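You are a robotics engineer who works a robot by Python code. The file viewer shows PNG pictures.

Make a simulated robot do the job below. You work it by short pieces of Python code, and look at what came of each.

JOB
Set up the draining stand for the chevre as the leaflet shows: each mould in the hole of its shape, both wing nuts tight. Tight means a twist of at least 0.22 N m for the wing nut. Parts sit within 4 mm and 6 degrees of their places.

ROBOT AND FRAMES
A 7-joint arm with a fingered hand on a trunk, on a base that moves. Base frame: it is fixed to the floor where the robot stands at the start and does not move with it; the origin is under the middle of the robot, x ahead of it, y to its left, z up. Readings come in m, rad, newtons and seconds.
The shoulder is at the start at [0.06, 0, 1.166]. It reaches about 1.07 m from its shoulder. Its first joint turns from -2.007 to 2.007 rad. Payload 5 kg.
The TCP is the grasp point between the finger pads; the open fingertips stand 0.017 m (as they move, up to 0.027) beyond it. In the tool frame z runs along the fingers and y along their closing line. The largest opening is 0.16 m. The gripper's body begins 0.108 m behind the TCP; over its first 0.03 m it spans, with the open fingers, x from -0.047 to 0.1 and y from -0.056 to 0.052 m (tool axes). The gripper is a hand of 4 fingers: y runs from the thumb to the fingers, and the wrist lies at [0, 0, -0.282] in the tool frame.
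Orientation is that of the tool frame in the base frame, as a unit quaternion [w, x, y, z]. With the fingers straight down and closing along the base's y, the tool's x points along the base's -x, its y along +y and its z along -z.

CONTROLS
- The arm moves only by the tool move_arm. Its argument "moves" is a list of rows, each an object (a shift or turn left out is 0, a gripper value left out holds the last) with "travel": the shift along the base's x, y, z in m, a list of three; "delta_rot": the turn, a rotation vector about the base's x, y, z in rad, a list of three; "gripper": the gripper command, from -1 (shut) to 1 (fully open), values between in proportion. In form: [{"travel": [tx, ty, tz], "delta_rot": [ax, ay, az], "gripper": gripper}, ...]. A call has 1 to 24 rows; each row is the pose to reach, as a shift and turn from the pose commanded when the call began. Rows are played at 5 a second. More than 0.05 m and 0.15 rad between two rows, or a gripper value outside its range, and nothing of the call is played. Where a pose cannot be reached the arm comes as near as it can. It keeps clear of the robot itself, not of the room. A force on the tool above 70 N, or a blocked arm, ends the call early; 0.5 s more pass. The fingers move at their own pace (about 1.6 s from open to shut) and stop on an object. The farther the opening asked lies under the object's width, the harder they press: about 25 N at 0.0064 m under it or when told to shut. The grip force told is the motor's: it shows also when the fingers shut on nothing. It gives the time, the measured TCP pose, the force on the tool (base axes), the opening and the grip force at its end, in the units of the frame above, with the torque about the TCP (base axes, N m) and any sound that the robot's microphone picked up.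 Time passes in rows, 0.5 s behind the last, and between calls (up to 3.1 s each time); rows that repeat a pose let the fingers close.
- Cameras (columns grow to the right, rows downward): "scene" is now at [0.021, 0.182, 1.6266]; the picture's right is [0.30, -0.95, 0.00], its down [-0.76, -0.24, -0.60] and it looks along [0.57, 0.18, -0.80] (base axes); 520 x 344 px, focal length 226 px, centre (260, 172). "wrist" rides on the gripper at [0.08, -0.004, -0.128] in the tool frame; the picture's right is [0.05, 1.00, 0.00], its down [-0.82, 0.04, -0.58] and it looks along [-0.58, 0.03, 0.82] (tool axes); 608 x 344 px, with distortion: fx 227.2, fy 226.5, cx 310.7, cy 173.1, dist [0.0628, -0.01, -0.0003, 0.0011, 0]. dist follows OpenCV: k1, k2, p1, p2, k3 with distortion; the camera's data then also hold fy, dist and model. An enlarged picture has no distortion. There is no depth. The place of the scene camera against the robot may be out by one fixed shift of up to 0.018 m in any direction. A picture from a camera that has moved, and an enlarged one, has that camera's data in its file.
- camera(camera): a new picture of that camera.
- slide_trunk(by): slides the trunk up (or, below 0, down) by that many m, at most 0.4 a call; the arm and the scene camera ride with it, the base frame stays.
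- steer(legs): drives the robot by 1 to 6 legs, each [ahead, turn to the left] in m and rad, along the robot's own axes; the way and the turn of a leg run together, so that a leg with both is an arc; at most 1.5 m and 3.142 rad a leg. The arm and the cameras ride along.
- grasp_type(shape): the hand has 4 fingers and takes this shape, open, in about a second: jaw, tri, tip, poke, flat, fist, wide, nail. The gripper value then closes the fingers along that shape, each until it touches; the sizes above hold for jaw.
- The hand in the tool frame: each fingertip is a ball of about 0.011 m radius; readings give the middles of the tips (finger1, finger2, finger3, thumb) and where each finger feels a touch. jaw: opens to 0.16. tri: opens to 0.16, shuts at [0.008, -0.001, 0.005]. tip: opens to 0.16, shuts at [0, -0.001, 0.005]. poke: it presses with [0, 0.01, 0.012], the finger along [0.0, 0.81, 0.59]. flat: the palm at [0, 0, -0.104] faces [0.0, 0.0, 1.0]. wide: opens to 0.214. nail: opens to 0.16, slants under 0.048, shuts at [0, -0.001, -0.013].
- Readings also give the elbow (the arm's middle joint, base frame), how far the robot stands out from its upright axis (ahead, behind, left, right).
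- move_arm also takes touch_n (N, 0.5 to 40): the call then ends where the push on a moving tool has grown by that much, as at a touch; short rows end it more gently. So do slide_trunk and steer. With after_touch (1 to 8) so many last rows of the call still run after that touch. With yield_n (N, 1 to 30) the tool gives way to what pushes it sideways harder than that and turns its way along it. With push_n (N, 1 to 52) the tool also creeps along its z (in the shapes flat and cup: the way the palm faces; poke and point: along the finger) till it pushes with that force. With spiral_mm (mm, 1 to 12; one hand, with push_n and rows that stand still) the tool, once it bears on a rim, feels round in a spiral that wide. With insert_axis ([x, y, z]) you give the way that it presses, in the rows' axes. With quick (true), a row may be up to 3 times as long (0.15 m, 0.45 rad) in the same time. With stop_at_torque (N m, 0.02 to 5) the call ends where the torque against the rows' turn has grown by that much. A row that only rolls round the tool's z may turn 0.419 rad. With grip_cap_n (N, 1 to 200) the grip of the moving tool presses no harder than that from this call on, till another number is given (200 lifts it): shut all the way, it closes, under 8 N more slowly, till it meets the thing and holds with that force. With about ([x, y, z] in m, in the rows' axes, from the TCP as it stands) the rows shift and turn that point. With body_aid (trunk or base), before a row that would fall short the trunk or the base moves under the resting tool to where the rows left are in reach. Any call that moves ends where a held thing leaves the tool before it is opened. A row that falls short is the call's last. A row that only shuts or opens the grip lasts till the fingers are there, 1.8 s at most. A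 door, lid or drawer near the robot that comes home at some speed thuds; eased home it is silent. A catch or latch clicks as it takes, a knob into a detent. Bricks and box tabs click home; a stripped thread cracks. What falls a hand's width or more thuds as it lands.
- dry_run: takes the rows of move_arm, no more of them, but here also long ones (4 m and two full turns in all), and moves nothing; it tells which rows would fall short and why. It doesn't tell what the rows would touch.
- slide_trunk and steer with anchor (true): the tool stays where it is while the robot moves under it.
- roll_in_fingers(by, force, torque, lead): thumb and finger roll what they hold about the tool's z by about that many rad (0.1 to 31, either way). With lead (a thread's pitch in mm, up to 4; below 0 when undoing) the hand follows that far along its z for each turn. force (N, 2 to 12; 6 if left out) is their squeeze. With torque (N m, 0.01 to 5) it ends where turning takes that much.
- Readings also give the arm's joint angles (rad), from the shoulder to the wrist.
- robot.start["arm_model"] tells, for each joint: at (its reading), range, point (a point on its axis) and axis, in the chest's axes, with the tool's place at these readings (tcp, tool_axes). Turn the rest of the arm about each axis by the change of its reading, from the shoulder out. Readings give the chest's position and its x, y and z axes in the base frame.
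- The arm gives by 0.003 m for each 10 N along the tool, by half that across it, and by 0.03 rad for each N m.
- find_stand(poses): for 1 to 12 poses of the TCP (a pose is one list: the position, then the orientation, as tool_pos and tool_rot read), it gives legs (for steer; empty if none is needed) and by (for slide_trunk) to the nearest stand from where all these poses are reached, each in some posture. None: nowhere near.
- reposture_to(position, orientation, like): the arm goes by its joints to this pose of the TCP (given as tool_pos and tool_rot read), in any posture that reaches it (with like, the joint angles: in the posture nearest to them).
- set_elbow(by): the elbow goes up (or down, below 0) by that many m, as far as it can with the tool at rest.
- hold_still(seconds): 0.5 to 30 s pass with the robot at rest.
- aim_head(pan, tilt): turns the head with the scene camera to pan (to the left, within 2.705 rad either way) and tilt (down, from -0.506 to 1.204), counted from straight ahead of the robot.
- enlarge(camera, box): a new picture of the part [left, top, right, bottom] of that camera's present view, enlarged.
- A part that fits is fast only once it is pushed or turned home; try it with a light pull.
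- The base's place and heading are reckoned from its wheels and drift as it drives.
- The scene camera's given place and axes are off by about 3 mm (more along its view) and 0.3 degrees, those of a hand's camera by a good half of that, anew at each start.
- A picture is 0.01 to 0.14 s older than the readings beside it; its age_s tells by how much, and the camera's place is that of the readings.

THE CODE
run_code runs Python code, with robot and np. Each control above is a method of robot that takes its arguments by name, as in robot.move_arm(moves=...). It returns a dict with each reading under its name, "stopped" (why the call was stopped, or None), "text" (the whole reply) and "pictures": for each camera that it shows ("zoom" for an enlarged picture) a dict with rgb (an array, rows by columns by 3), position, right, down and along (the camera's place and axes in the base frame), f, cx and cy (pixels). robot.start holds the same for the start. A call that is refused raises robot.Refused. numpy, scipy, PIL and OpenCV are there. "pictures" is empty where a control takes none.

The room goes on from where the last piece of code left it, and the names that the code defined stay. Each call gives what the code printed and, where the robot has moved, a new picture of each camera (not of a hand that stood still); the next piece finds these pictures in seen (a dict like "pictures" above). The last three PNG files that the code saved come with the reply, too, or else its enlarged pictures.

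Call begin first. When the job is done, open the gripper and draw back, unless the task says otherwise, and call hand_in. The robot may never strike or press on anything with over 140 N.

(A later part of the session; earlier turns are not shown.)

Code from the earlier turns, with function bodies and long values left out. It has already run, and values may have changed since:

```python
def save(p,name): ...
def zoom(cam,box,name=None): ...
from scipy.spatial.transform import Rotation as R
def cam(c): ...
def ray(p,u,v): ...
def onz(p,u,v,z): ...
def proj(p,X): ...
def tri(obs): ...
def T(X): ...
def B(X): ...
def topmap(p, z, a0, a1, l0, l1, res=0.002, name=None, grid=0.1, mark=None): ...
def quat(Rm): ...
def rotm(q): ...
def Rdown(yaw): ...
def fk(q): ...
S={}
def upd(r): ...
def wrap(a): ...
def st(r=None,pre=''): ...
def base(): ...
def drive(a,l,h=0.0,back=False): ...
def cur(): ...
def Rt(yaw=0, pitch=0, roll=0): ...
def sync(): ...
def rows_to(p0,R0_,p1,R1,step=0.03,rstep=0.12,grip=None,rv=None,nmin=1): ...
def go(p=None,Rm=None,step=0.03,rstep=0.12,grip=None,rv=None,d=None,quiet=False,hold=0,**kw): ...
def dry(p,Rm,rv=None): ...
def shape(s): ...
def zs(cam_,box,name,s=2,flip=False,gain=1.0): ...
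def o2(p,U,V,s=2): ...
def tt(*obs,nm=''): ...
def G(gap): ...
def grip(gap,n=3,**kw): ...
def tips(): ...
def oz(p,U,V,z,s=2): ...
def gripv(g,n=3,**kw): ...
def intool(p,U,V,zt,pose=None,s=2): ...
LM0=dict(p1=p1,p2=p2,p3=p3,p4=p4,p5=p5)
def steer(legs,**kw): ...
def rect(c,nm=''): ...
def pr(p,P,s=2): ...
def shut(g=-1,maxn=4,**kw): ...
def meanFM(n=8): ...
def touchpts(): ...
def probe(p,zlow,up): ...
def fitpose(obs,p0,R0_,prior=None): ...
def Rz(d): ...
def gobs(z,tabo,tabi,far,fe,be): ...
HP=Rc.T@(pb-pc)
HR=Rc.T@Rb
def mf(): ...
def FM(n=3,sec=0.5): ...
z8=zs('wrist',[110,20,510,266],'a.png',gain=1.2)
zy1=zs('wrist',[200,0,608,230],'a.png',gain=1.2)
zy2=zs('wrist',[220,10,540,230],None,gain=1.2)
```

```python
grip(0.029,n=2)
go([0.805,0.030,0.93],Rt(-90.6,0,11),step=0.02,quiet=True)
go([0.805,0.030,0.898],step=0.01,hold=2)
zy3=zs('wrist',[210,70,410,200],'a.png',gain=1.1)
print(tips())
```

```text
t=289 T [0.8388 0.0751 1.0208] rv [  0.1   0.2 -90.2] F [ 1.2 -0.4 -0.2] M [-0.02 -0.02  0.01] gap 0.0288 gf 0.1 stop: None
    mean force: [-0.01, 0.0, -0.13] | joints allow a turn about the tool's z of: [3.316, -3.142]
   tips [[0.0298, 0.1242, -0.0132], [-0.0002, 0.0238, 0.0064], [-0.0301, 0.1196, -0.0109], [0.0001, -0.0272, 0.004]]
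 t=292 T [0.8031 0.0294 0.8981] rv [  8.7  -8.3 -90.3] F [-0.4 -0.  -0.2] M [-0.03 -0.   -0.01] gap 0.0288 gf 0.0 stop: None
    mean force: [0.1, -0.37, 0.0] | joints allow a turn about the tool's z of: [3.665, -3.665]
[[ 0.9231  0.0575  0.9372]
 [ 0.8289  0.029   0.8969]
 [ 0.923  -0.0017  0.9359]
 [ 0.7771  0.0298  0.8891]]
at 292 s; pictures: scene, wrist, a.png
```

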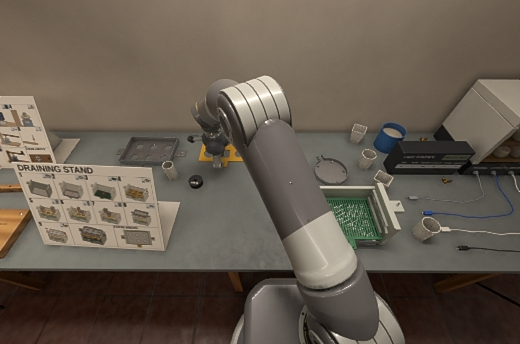

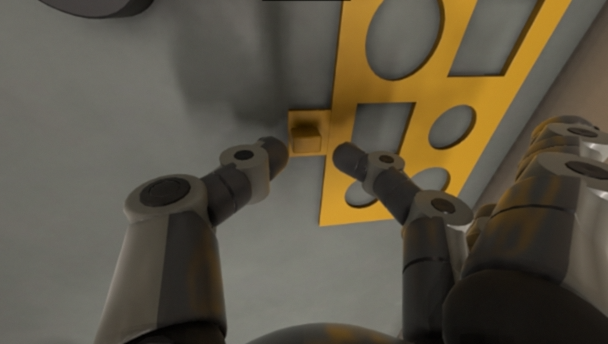

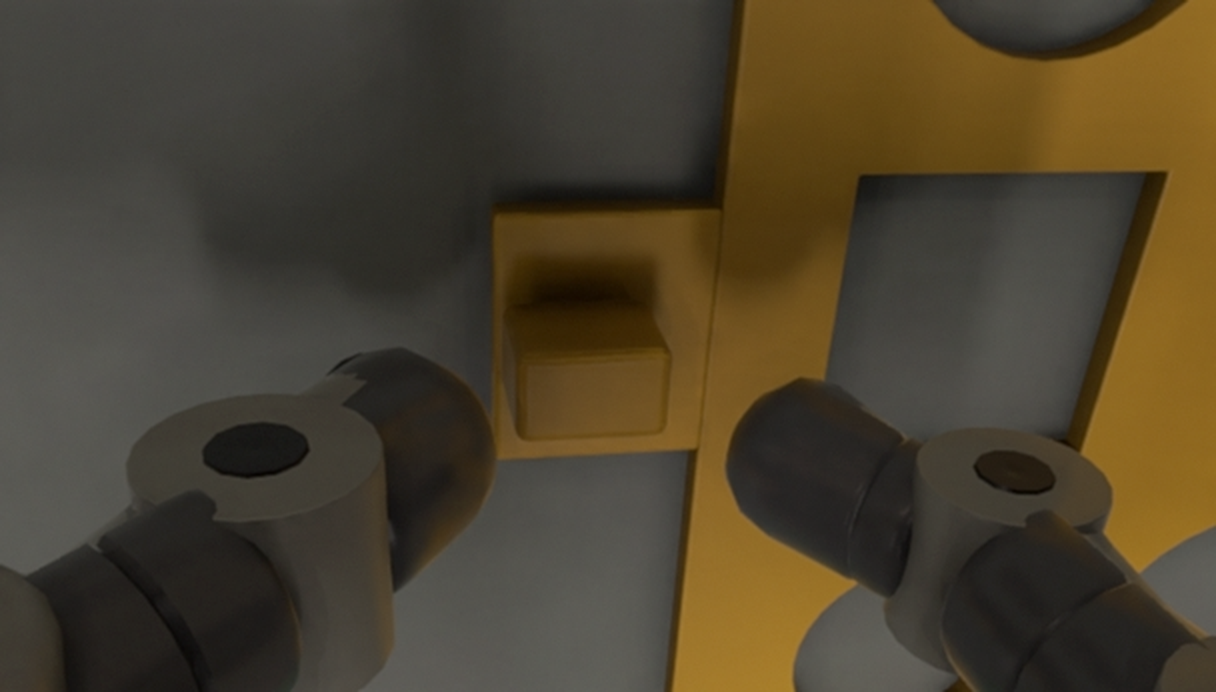

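```python
kc=np.mean([oz(zy3,*u,0.8755) for u in [(520,360),(671,353),(664,433),(517,440)]],0); print(kc)
def goc(p,Rm=None,tol=0.0007,n=3,**kw):
    """go, then correct the residual"""
    r=go(p,Rm,quiet=True,hold=1,**kw)
    for i in range(n):
        if r['stopped']: break
        e=np.array(p)-cur()[0]
        if np.linalg.norm(e)<tol: break
        r=go(d=e,quiet=True,hold=1,**kw)
    st(r); return r
goc([kc[0]+0.0005,kc[1],0.882],step=0.004,touch_n=2.5)
go(d=[0,0,-0.014],step=0.001,touch_n=2.0)
print(tips(),touchpts())
zy3=zs('wrist',[210,70,410,200],'c.png',gain=1.1)
```

```text
[0.8037 0.0287 0.8755]
 t=296 T [0.8023 0.0295 0.8821] rv [  8.7  -8.3 -90.3] F [-1.2  0.7 -0.3] M [ 0.03 -0.02  0.02] gap 0.0288 gf 0.1 stop: None
    joints allow a turn about the tool's z of: [3.665, -3.84]
 t=298 T [0.8043 0.0298 0.8744] rv [  8.6  -8.3 -90.3] F [-0.2  0.1  0. ] M [ 0.    0.   -0.01] gap 0.0288 gf 0.0 stop: stopped in row 11: the force on the tool changed by as much as was asked; the commanded pose now lies on the row's line, as far along as the tool got
    touch: [-, -, -, [-0.0076, -0.0296, 0.0189]] | joints allow a turn about the tool's z of: [3.665, -3.84] | stopped in row 11: the force on the tool changed by as much as was asked; the commanded pose now lies on the row's line, as far along as the tool got
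[[ 0.9244  0.0579  0.9132]
 [ 0.8301  0.0294  0.8732]
 [ 0.9243 -0.0013  0.912 ]
 [ 0.7784  0.0302  0.8654]] [None, None, None, array([0.7787, 0.0226, 0.8503])]
at 298 s; pictures: scene, wrist, c.png
```

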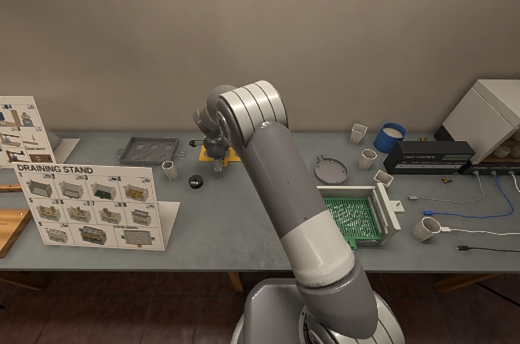

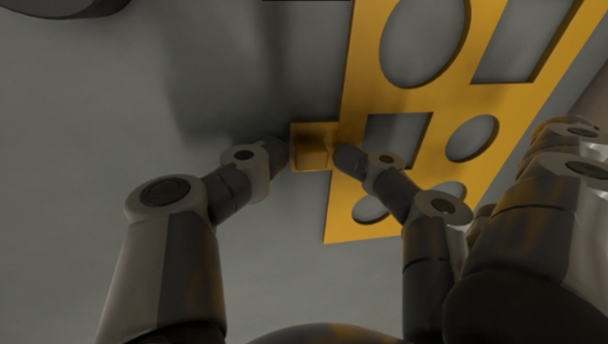

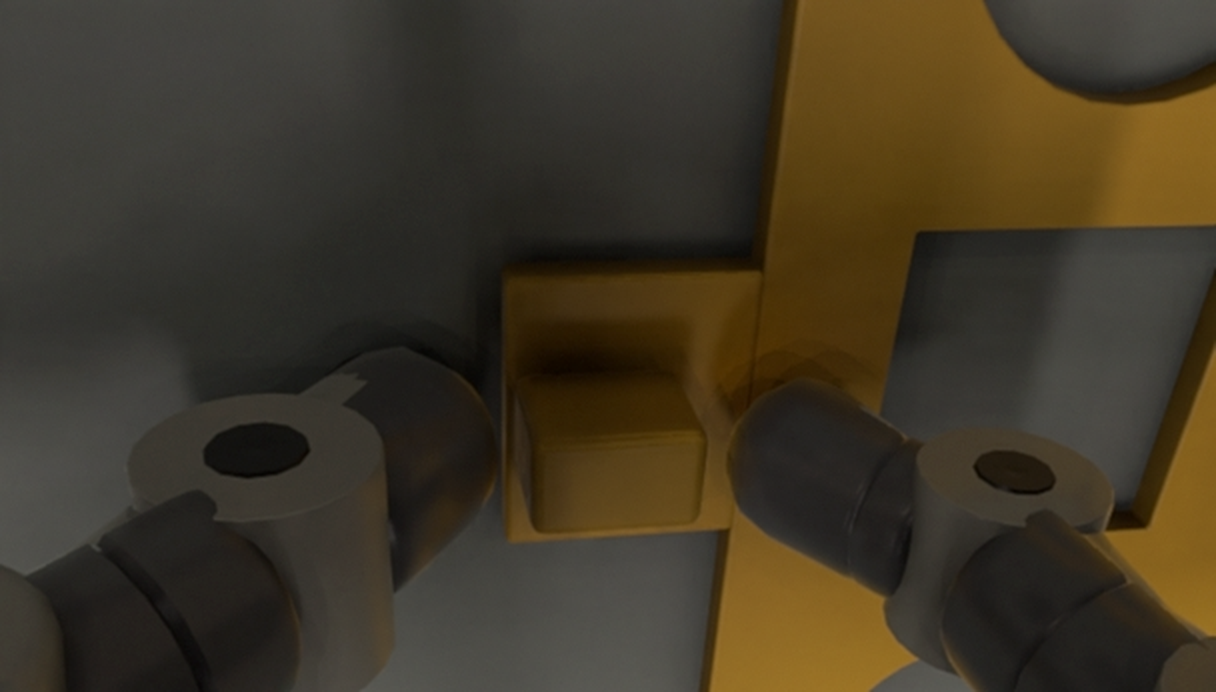

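```python
go(d=[0,0,-0.001],hold=1)
shut()
print(tips(),touchpts())
zy4=zs('wrist',[200,0,608,260],'a.png',gain=1.1); pose4=cur()
go(d=[0,0,0.02],step=0.004,hold=4)
upd(robot.hold_still(seconds=3)); st()
print(tips(),S['fingertips'])
zy5=zs('wrist',[200,0,608,260],'b.png',gain=1.1); pose5=cur()
```

```text
t=299 T [0.8043 0.0298 0.8743] rv [  8.6  -8.3 -90.3] F [ 0.  -0.6  1.4] M [-0.03  0.04  0.  ] gap 0.0288 gf 0.1 stop: None
    touch: [-, -, -, [-0.0054, -0.0301, 0.0185]] | joints allow a turn about the tool's z of: [3.665, -3.84]
 t=300 T [0.8046 0.0295 0.874 ] rv [  8.6  -8.3 -90.3] F [0.1 0.1 0.5] M [-0.01  0.08 -0.03] gap 0.0189 gf 24.8 stop: None
    mean force: [-0.14, -0.14, 0.76] | touch: [-, [0.0005, 0.0108, 0.0039], -, [-0.0001, -0.0129, 0.005]] | joints allow a turn about the tool's z of: [3.665, -3.84]
   tips [[0.0296, 0.1033, 0.0011], [-0.0008, 0.0176, 0.0059], [-0.0299, 0.1028, 0.001], [-0.0003, -0.021, 0.0022]]
[[ 0.9066  0.058   0.8923]
 [ 0.823   0.0285  0.8715]
 [ 0.9055 -0.0015  0.892 ]
 [ 0.7844  0.0294  0.8679]] [None, array([0.8159, 0.0299, 0.8722]), None, array([0.7928, 0.0295, 0.8667])]
 t=302 T [0.803  0.0291 0.8933] rv [  8.3  -8.7 -90.3] F [ 0.3  0.4 -1.9] M [0.03 0.1  0.  ] gap 0.0187 gf 24.9 stop: None
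    mean force: [0.03, 0.3, -1.35] | touch: [-, [0.0004, 0.0108, 0.0038], -, [-0.0004, -0.0115, 0.0055]] | joints allow a turn about the tool's z of: [3.665, -3.665]
 t=306 T [0.803  0.0291 0.8933] rv [  8.3  -8.7 -90.3] F [-0.2  0.  -0.9] M [-0.02  0.15 -0.02] gap 0.0187 gf 25.0 stop: None
    mean force: [0.02, 0.04, -1.44] | touch: [-, [0.0001, 0.0111, 0.004], -, [0.0002, -0.0113, 0.0052]]
[[ 0.897   0.0585  0.9074]
 [ 0.8214  0.0281  0.8908]
 [ 0.8974 -0.0019  0.9076]
 [ 0.7828  0.0289  0.8872]] [[0.0304, 0.0947, 0.0037], [-0.0008, 0.0176, 0.0059], [-0.03, 0.0957, 0.0038], [-0.0003, -0.021, 0.0022]]
at 306 s; pictures: scene, wrist, a.png, b.png
```

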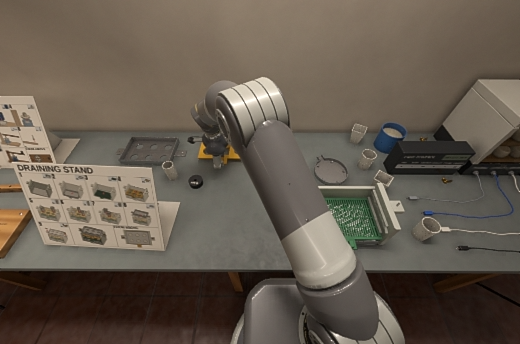

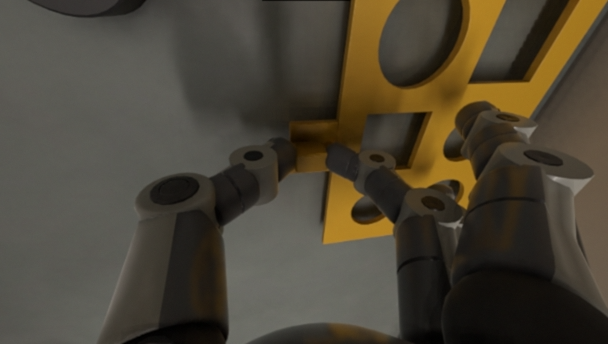

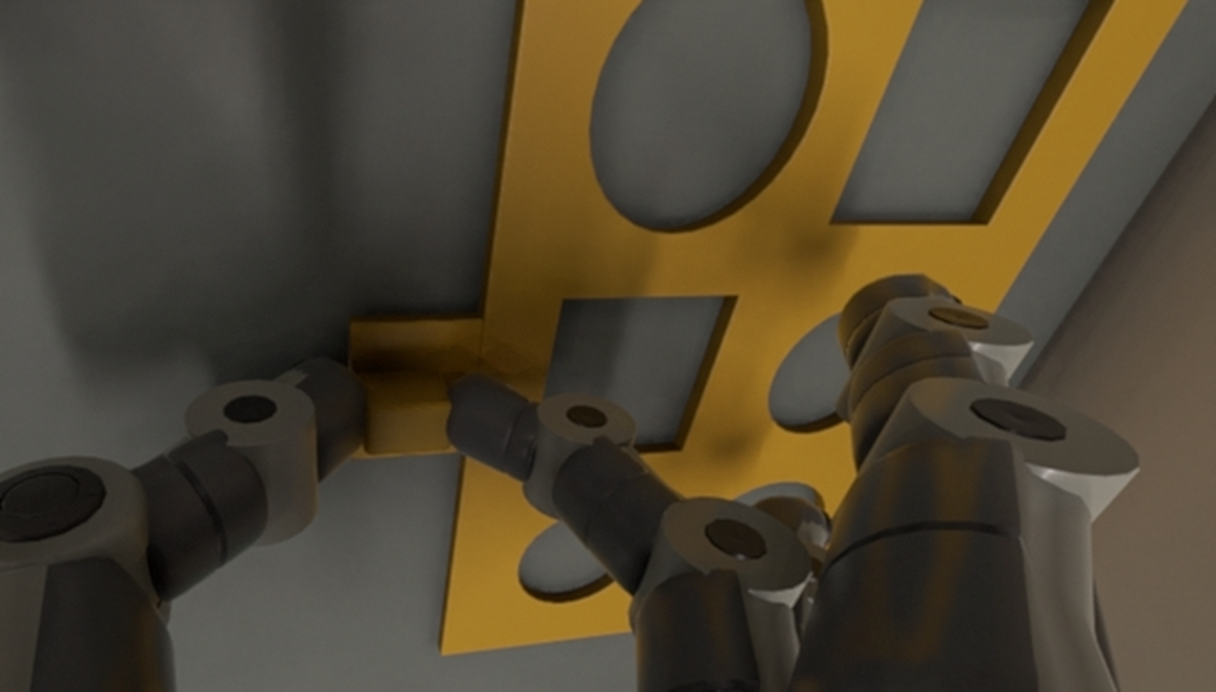

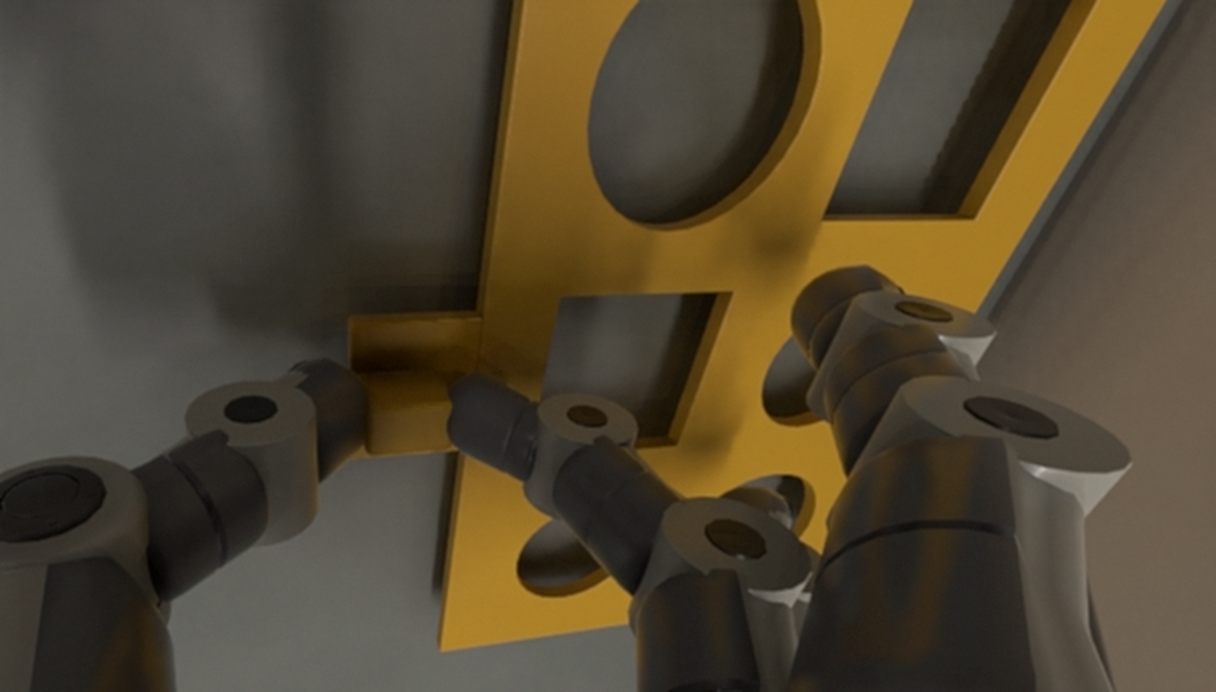

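```python
pb,Rb=fitpose(gobs(zy5,(351,319),(483,317),(441,651),(521,5),[(1166,2),(982,305)]),np.array([0.825,0.03,0.876]),Rz(0))
pc,Rc=cur(); HPg,HRg=HP,HR
HP=Rc.T@(pb-pc); HR=Rc.T@Rb; print(HP,HPg, np.degrees(R.from_matrix(HRg.T@HR).as_rotvec()))
go([0.78,-0.01,0.93],step=0.012,quiet=True)
go([0.60,-0.08,0.975],Rt(-89.5,0,11),step=0.018,quiet=True)
steer([[-0.36,0.0]])
go([0.24,-0.428,0.975],Rt(-89.5,0,11),step=0.018,hold=2); print(S['joint angles'])
zS=zs('scene',[270,105,380,178],'a.png',gain=1.2)
zy6=zs('wrist',[200,0,608,260],'b.png',gain=1.1)
pc,Rc=cur(); print('pred',pc+Rc@HP+Rc@HR@np.array([0.157,0.11,0]),pc+Rc@HP+Rc@HR@np.array([0.157,-0.11,0]), np.degrees(R.from_matrix(Rc@HR).as_rotvec()))
```

```text
fit [0.8241 0.0311 0.8792] rv [ 0.09  1.63 -0.22] rms mm 0.22
[0.0023 0.0181 0.0178] [0.0032 0.0155 0.0186] [0.6442 0.6831 0.48  ]
 t=312 T [ 0.2332 -0.084   0.9748] rv [  8.5  -9.  -89. ] F [ 1.1  0.3 -0.7] M [0.01 0.12 0.02] gap 0.0187 gf 25.0 stop: None
    touch: [-, [-0.0005, 0.0115, 0.0047], -, [0.0004, -0.012, 0.0043]]
base (array([-0.2364, -0.2966]), 0.009999999999999787)
 t=317 T [ 0.2395 -0.4297  0.9747] rv [  8.6  -9.  -89. ] F [ 0.6 -0.7 -1.4] M [-0.01  0.11  0.  ] gap 0.0187 gf 24.7 stop: None
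    mean force: [0.11, -0.28, -1.3] | touch: [-, [0.0004, 0.0116, 0.0034], -, [-0.0003, -0.0112, 0.0052]] | joints allow a turn about the tool's z of: [5.585, -3.316]
[0.154, 0.197, -0.213, 2.292, 0.084, 0.559, -0.693]
pred [ 0.4157 -0.3146  0.9573] [ 0.4195 -0.5345  0.9576] [-0.1034  1.2151  1.0009]
at 317 s; pictures: scene, wrist, a.png, b.png
```

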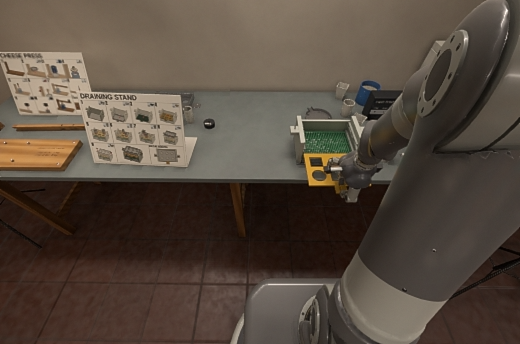

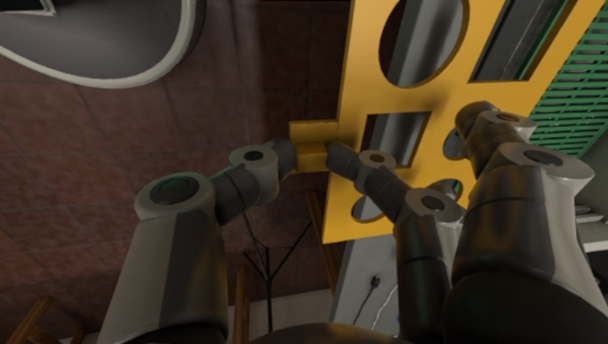

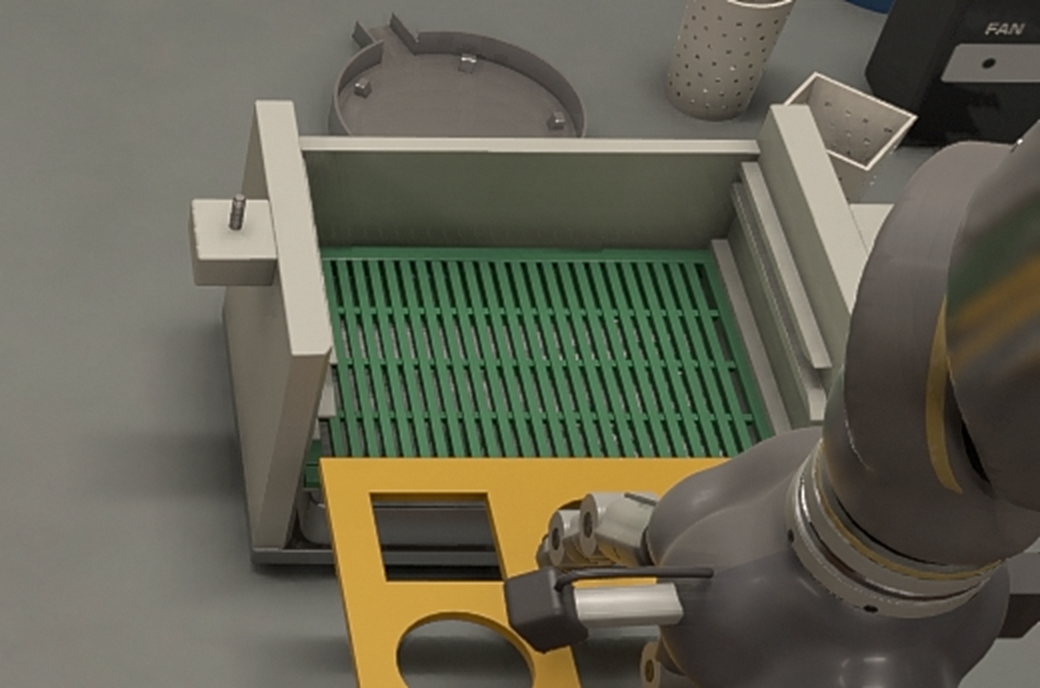

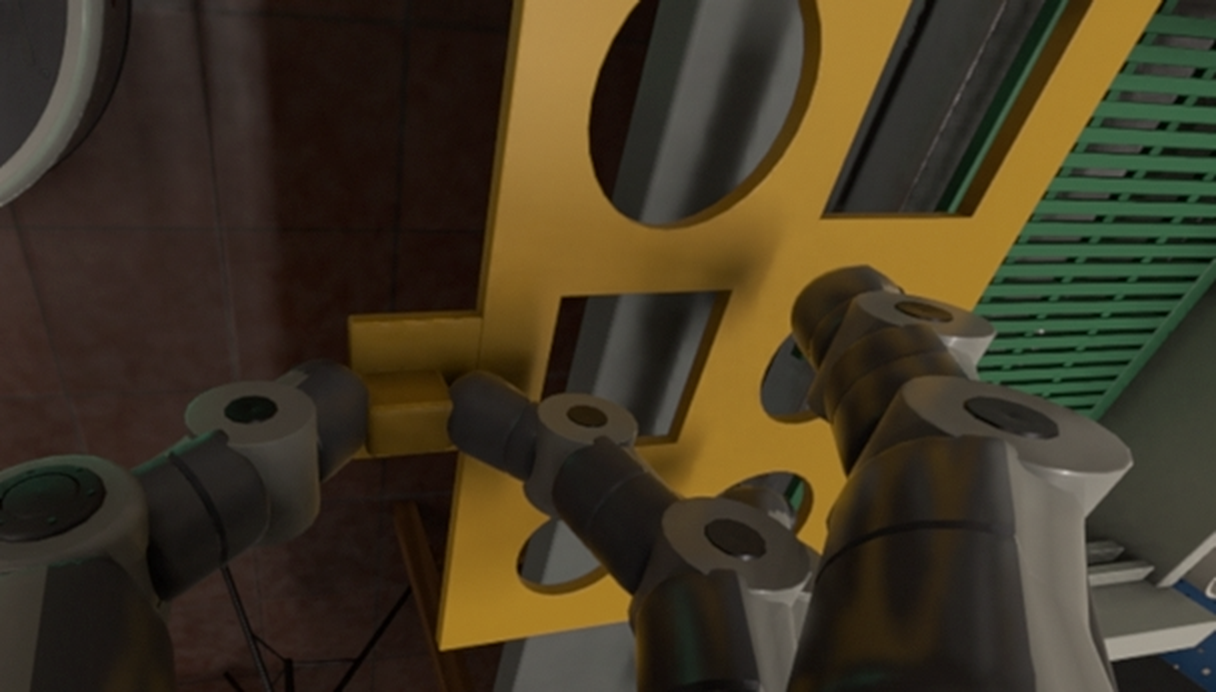

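```python
for k,u in [('p1',(292,354)),('p2',(256,101)),('p3',(292,101)),('p5',(236,225))]:
    print(k,oz(zS,*u,LM0[k][2])-LM0[k])
print('R back inner',oz(zS,771,105,0.9915))
print('r2 tips',[oz(zS,*u,0.9505) for u in [(318,417),(336,417),(811,419)]])
for z in (0.953,0.957,0.961): print(z,[oz(zS,*u,z) for u in [(321,459),(725,457),(357,686)]])
```

```text
p1 [ 0.0029 -0.      0.    ]
p2 [ 0.0041 -0.0024  0.    ]
p3 [ 0.0043 -0.0022  0.    ]
p5 [ 0.0044 -0.0011  0.    ]
R back inner [ 0.6172 -0.5434  0.9915]
r2 tips [array([ 0.4488, -0.3164,  0.9505]), array([ 0.4488, -0.3244,  0.9505]), array([ 0.45  , -0.5338,  0.9505])]
0.953 [array([ 0.4211, -0.3144,  0.953 ]), array([ 0.4242, -0.4894,  0.953 ]), array([ 0.2981, -0.3152,  0.953 ])]
0.957 [array([ 0.4173, -0.3133,  0.957 ]), array([ 0.4204, -0.4873,  0.957 ]), array([ 0.2951, -0.3142,  0.957 ])]
0.961 [array([ 0.4136, -0.3123,  0.961 ]), array([ 0.4167, -0.4853,  0.961 ]), array([ 0.2921, -0.3131,  0.961 ])]
at 317 s; pictures: none, as the robot has not moved
```

```python
goc([0.255,-0.4316,0.9745],Rt(-90.2,0,12),step=0.004,touch_n=3)
pc,Rc=cur(); print('pred',pc+Rc@HP+Rc@HR@np.array([0.157,0.11,0]),pc+Rc@HP+Rc@HR@np.array([0.157,-0.11,0]), np.degrees(R.from_matrix(Rc@HR).as_rotvec()))
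go(d=[0.026,0,0],step=0.002,touch_n=2.5,hold=1)
if not S['stopped']:
  for i in range(6):
    F,M=FM(); print(cur()[0],F,M)
    if M[1]<0.075: break
    go(d=[0,0,-0.0012],quiet=True)
zS=zs('scene',[285,115,372,172],'a.png',gain=1.2)
```

```text
t=320 T [ 0.2541 -0.4299  0.9758] rv [  9.6  -9.4 -90.2] F [ 0.9 -0.3 -1.6] M [-0.04  0.13  0.03] gap 0.0187 gf 24.8 stop: None
    touch: [-, [0.0001, 0.0108, 0.0048], -, [0.0002, -0.0119, 0.0043]] | joints allow a turn about the tool's z of: [5.585, -3.316]
pred [ 0.4328 -0.3181  0.962 ] [ 0.4323 -0.5381  0.9604] [ 0.419   0.3836 -0.1248]
 t=323 T [ 0.2794 -0.4318  0.9743] rv [  9.5  -9.5 -89.9] F [ 0.2  0.5 -1.2] M [0.   0.09 0.02] gap 0.0186 gf 25.0 stop: None
    touch: [-, [-0.0004, 0.0106, 0.0044], -, [-0.0003, -0.0116, 0.0044]] | joints allow a turn about the tool's z of: [5.585, -3.316]
[ 0.2793 -0.4318  0.9744] [-0.2575 -0.1111 -1.25  ] [-0.0313  0.0841 -0.0033]
[ 0.2791 -0.4312  0.9731] [ 0.0309 -0.0201 -1.0267] [-0.0088  0.0749  0.    ]
at 327 s; pictures: scene, wrist, a.png
```

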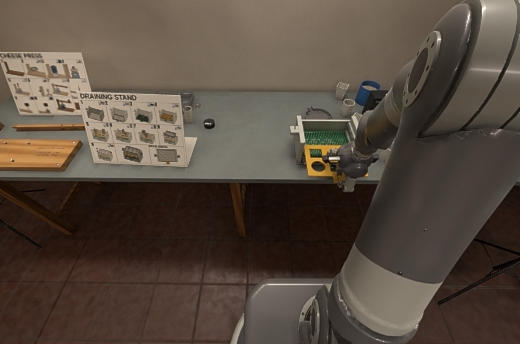

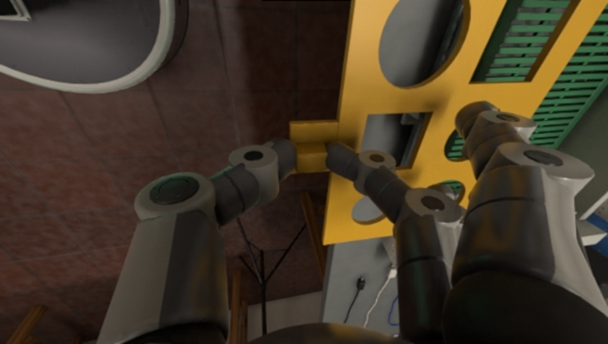

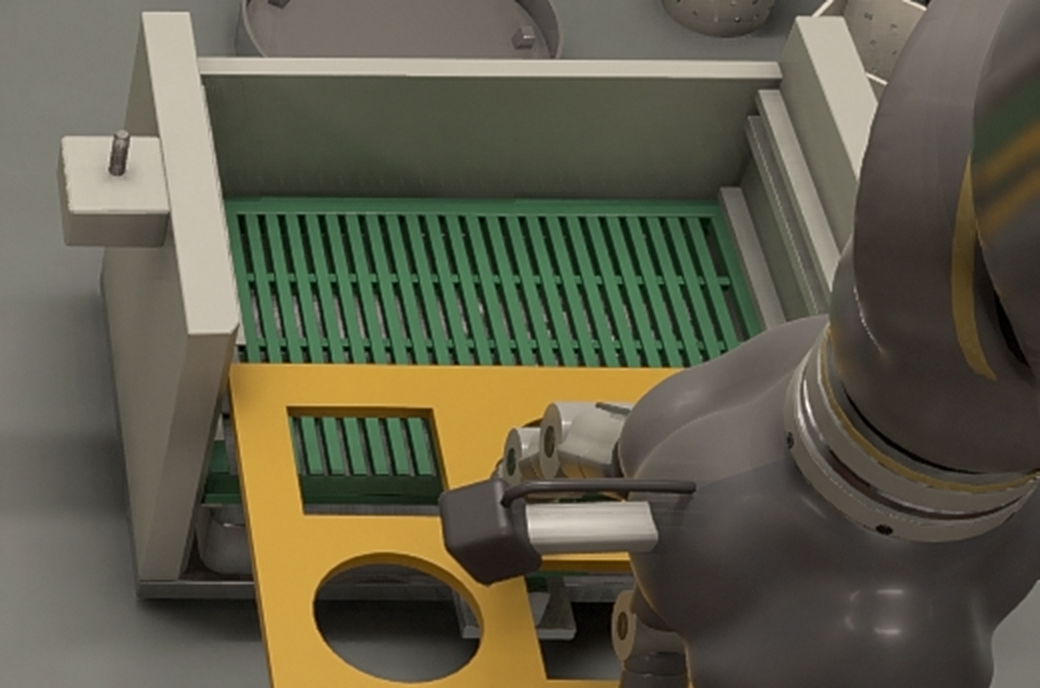

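```python
go([0.31,-0.4316,0.9745],step=0.002,touch_n=3,hold=3)
if not S['stopped']:
    go([0.36,-0.4316,0.9745],step=0.004,touch_n=3,hold=3)
zS=zs('scene',[285,110,372,167],'a.png',gain=1.2)
```

```text
t=330 T [ 0.3089 -0.433   0.9743] rv [  9.5  -9.2 -90.1] F [ 1.  -0.2 -1.1] M [-0.    0.09  0.  ] gap 0.0186 gf 25.0 stop: None
    mean force: [-0.26, 0.17, -1.26] | touch: [-, [0.0003, 0.0114, 0.0032], -, [-0.0001, -0.0121, 0.0054]] | joints allow a turn about the tool's z of: [5.411, -3.142]
 t=334 T [ 0.3593 -0.4324  0.9738] rv [  9.6  -9.4 -90.1] F [ 0.1  0.4 -0.8] M [-0.    0.03  0.02] gap 0.0186 gf 24.9 stop: None
    mean force: [-0.06, -0.09, -0.97] | touch: [-, [-0.0002, 0.0103, 0.0044], -, [-0.0004, -0.0118, 0.0046]] | joints allow a turn about the tool's z of: [5.411, -3.142]
at 334 s; pictures: scene, wrist, a.png
```

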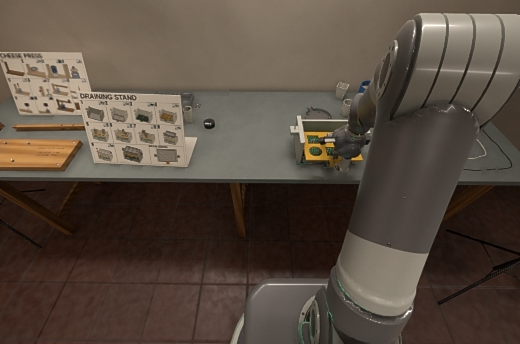

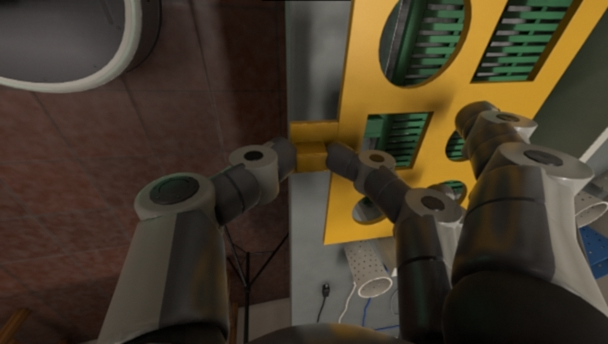

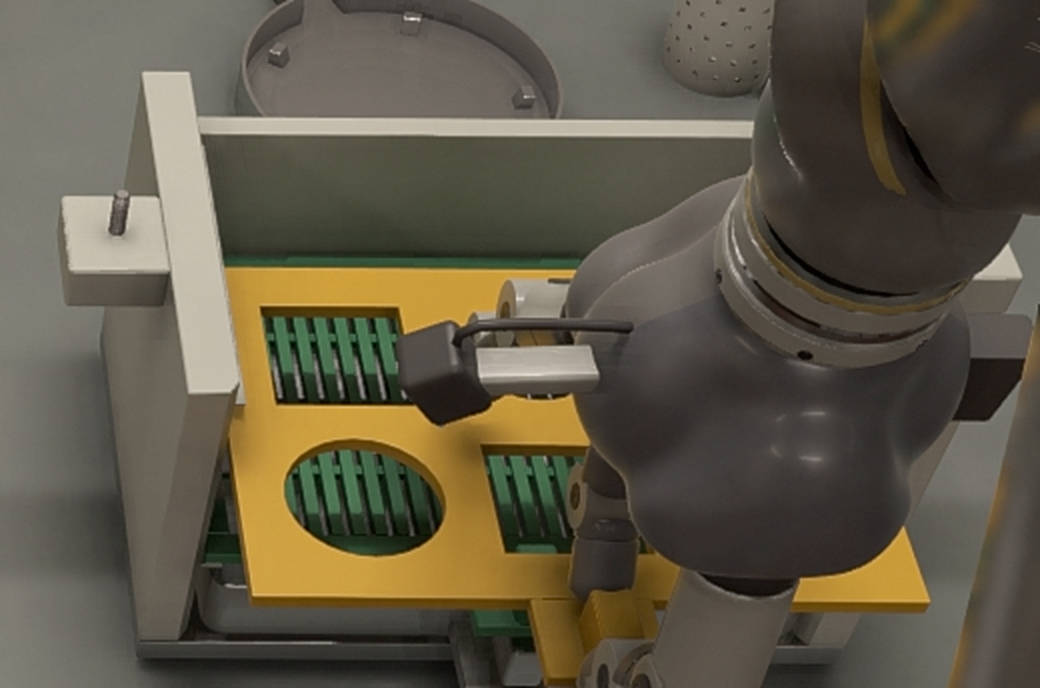

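```python
go([0.412,-0.4316,0.9745],step=0.004,touch_n=3.5,hold=1)
if not S['stopped']:
    go([0.436,-0.4316,0.9745],step=0.0012,touch_n=3)
zS=zs('scene',[285,105,372,162],'b.png',gain=1.2)
if 0.418<cur()[0][0]<0.43:
    grip(0.032,n=2)
    go(d=[0,0,0.05],step=0.01,touch_n=3)
    go([0.42,-0.43,1.08],Rt(-89.5,0,0))
    grip(0.16,n=1)
    go([0.47,-0.427,1.12],Rt(0),hold=1)
    z8=zs('wrist',[110,0,510,246],'a.png',gain=1.2)
```

```text
t=337 T [ 0.4124 -0.4333  0.975 ] rv [  9.4  -9.2 -90.2] F [-0.4  0.7  1.5] M [-0.    0.09  0.01] gap 0.0186 gf 24.5 stop: None
    touch: [-, [0.0001, 0.0111, 0.0039], -, [0.0007, -0.0117, 0.0054]] | joints allow a turn about the tool's z of: [5.236, -3.142]
 t=340 T [ 0.4219 -0.4317  0.9743] rv [  9.5  -9.4 -90.2] F [-1.3 -0.  -1. ] M [0.01 0.09 0.02] gap 0.0187 gf 25.2 stop: stopped in row 11: the force on the tool changed by as much as was asked; the commanded pose now lies on the row's line, as far along as the tool got
    touch: [-, [0.0, 0.011, 0.004], -, [-0.0001, -0.0121, 0.0046]] | joints allow a turn about the tool's z of: [5.236, -3.142] | stopped in row 11: the force on the tool changed by as much as was asked; the commanded pose now lies on the row's line, as far along as the tool got
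 t=341 T [ 0.4222 -0.4317  0.9742] rv [  9.7  -9.6 -90. ] F [-0.7 -0.7  0. ] M [ 0.01  0.   -0.01] gap 0.0301 gf 0.1 stop: None
    mean force: [-0.36, -0.16, 0.12] | joints allow a turn about the tool's z of: [5.236, -3.142]
   tips [[0.0299, 0.1239, -0.0142], [0.0001, 0.0261, 0.0069], [-0.03, 0.1253, -0.0146], [-0.0004, -0.0275, 0.0041]]
 t=344 T [ 0.4211 -0.4324  1.0226] rv [  9.7  -9.6 -90. ] F [ 0.3  0.5 -0.6] M [0.01 0.01 0.01] gap 0.0309 gf 0.1 stop: None
    joints allow a turn about the tool's z of: [5.236, -2.967]
 t=345 T [ 0.419  -0.431   1.0791] rv [  0.5  -0.4 -89.1] F [-0.  -0.5  0. ] M [ 0.03  0.   -0.01] gap 0.0312 gf 0.1 stop: None
    joints allow a turn about the tool's z of: [5.236, -2.618]
 t=346 T [ 0.4191 -0.4312  1.0789] rv [  0.2  -0.2 -89.2] F [0.6 0.6 0.2] M [ 0.03  0.   -0.01] gap 0.1599 gf 0.0 stop: None
    mean force: [-0.03, -0.16, 0.0] | joints allow a turn about the tool's z of: [5.236, -2.618]
   tips [[0.03, 0.126, -0.0146], [0.0001, 0.0909, 0.0065], [-0.03, 0.1253, -0.0146], [0.0003, -0.0928, 0.0035]]
 t=349 T [ 0.4701 -0.4287  1.1185] rv [0.4 0.1 0.5] F [-0.4  0.1  0.2] M [-0.01  0.02 -0.02] gap 0.1599 gf 0.1 stop: None
    joints allow a turn about the tool's z of: [6.283, -0.873]
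at 349 s; pictures: scene, wrist, b.png, a.png
```

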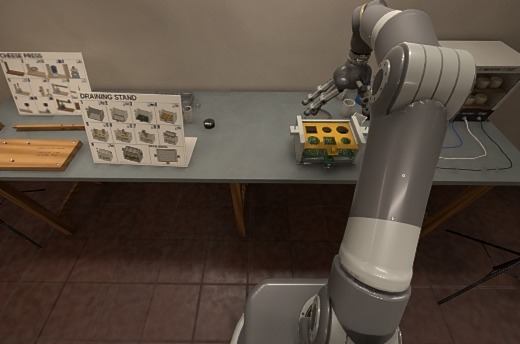

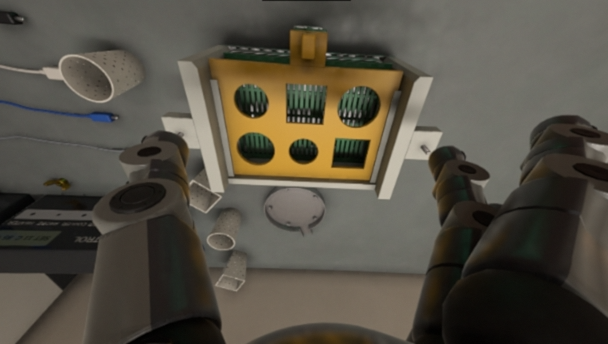

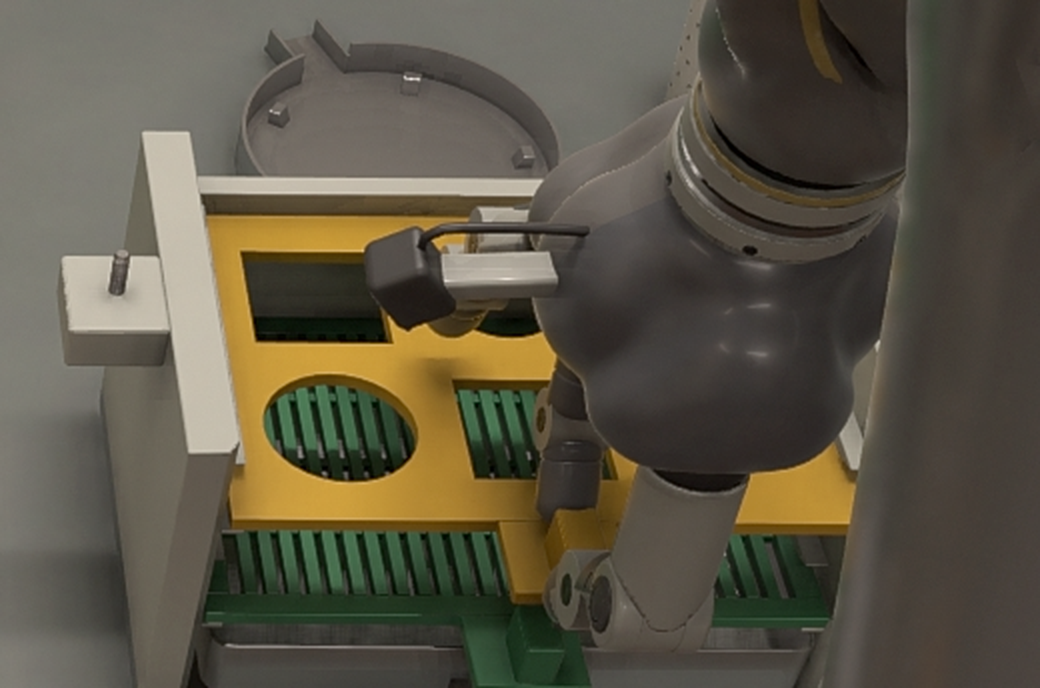

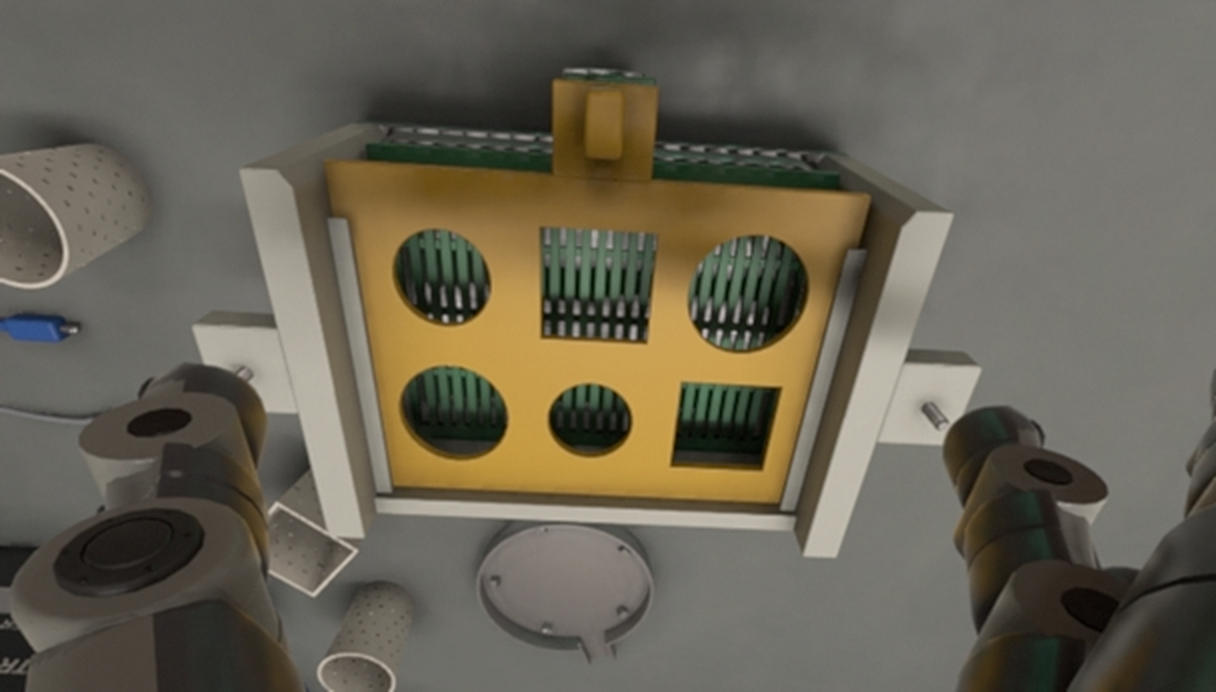

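```python
steer([[0.33,0.0]])
go([0.55,-0.1,1.22],Rt(0))
go([0.62,0.25,1.25],Rt(0,-10)); print(S['joint angles'])
zq=zs('wrist',[0,0,608,344],'a.png',gain=1.2)
upd(robot.aim_head(pan=0.9,tilt=0.75))
zq2=zs('scene',[60,60,400,285],'b.png',gain=1.2)
```

```text
t=352 T [ 0.7955 -0.4235  1.1188] rv [ 0.4 -0.   0.4] F [ 0.4 -0.  -1. ] M [-0.05  0.02  0.  ] gap 0.1599 gf 0.0 stop: None
base (array([ 0.0829, -0.294 ]), 0.01200000000000001)
 t=355 T [ 0.5492 -0.1006  1.2227] rv [-0.1 -0.1 -0.1] F [ 1.1 -0.6  0.5] M [ 0.01 -0.01  0.  ] gap 0.1599 gf 0.1 stop: None
    joints allow a turn about the tool's z of: [4.538, -1.396]
  ! off by [-0.0118 -0.0589 -0.0048] [ 0.0951 -2.0261 -0.0324]
 t=358 T [0.6082 0.1911 1.2452] rv [ 0.1  8.  -0. ] F [ 0.1 -0.6  0.1] M [-0.01 -0.   -0.03] gap 0.1599 gf 0.0 stop: None
    out of reach, approached as far as the arm can: row 11 (row 11: the arm is stretched; short by 0.031 m and 0.017 rad) | joints allow a turn about the tool's z of: [5.061, -1.222]
[-0.742, 0.991, 0.155, 0.206, -1.257, 2.789, -1.963]
at 359 s; pictures: scene, wrist, a.png, b.png
```

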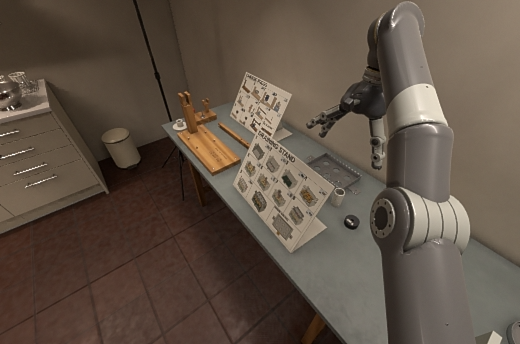

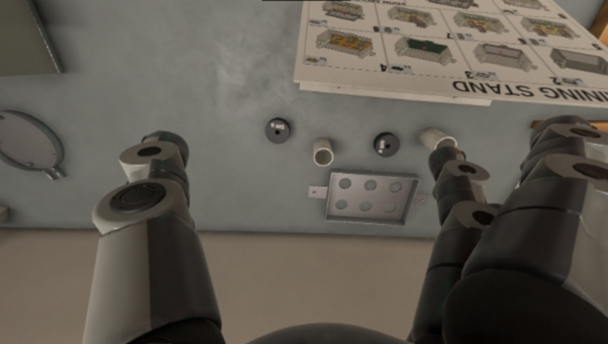

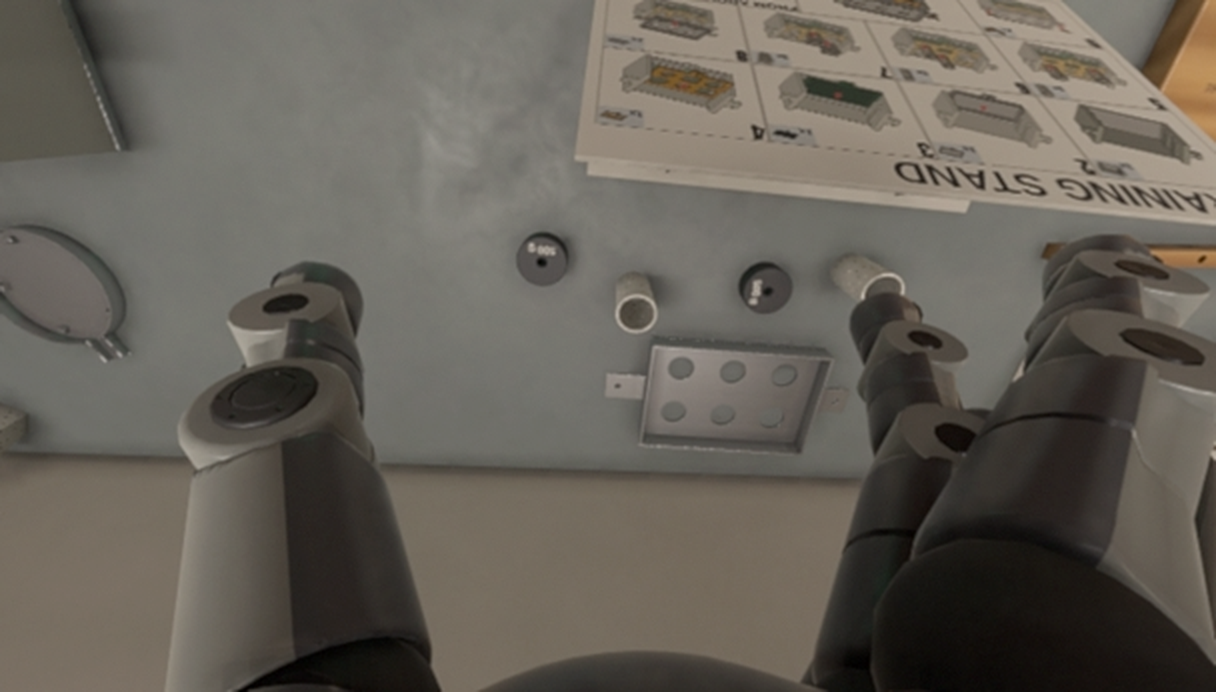

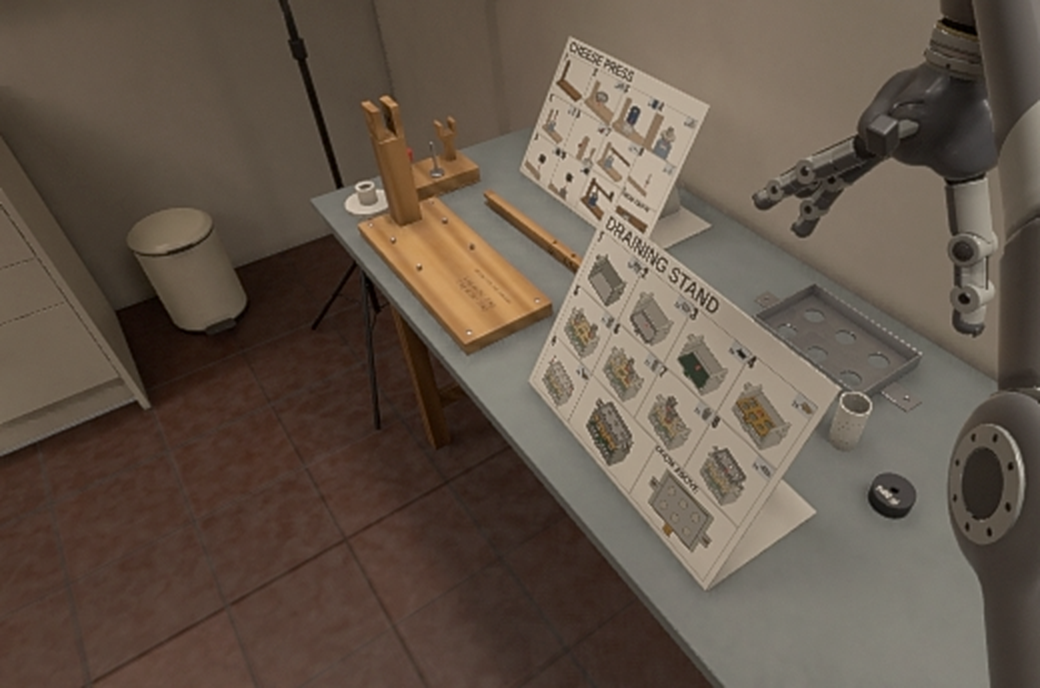

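```python
print('bigL base',oz(zq,850,272,0.853),'top',oz(zq,884,292,0.935),'narrowL',oz(zq,636,312,0.935),'w2',oz(zq,765,287,0.875))
print('tray',[oz(zq,*u,0.875) for u in [(651,346),(833,358),(803,453),(639,444)]])
print('leaflet top', tri([o2(zq,575,160),o2(zq2,841,387)]), T(tri([o2(zq,575,160),o2(zq2,841,387)])[0]))
sync()
go([0.50,-0.1,1.2],Rt(0),quiet=True)
go([0.48,-0.68,1.10],Rt(0),hold=1); print(S['joint angles'])
upd(robot.aim_head(pan=-0.3,tilt=0.95))
zm1=zs('wrist',[200,20,440,170],'a.png',gain=1.1)
```

```text
bigL base [0.7053 0.4806 0.853 ] top [0.6998 0.4759 0.935 ] narrowL [0.733  0.2255 0.935 ] w2 [0.7207 0.3759 0.875 ]
tray [array([0.802 , 0.2521, 0.875 ]), array([0.8087, 0.4785, 0.875 ]), array([0.9583, 0.4765, 0.875 ]), array([0.9522, 0.2488, 0.875 ])]
leaflet top (array([0.3377, 0.4897, 1.1253]), [0.0038936270185443525, 0.0038936270185443316]) [0.5684 0.1752 1.1253]
 t=367 T [ 0.4797 -0.6826  1.1004] rv [0.  0.4 0.3] F [-0.5 -0.2 -0.3] M [0.02 0.03 0.03] gap 0.1599 gf 0.0 stop: None
    joints allow a turn about the tool's z of: [6.283, -0.175]
[0.534, 0.295, -0.403, 1.772, -0.239, 1.299, -2.902]
at 369 s; pictures: scene, wrist, a.png
```

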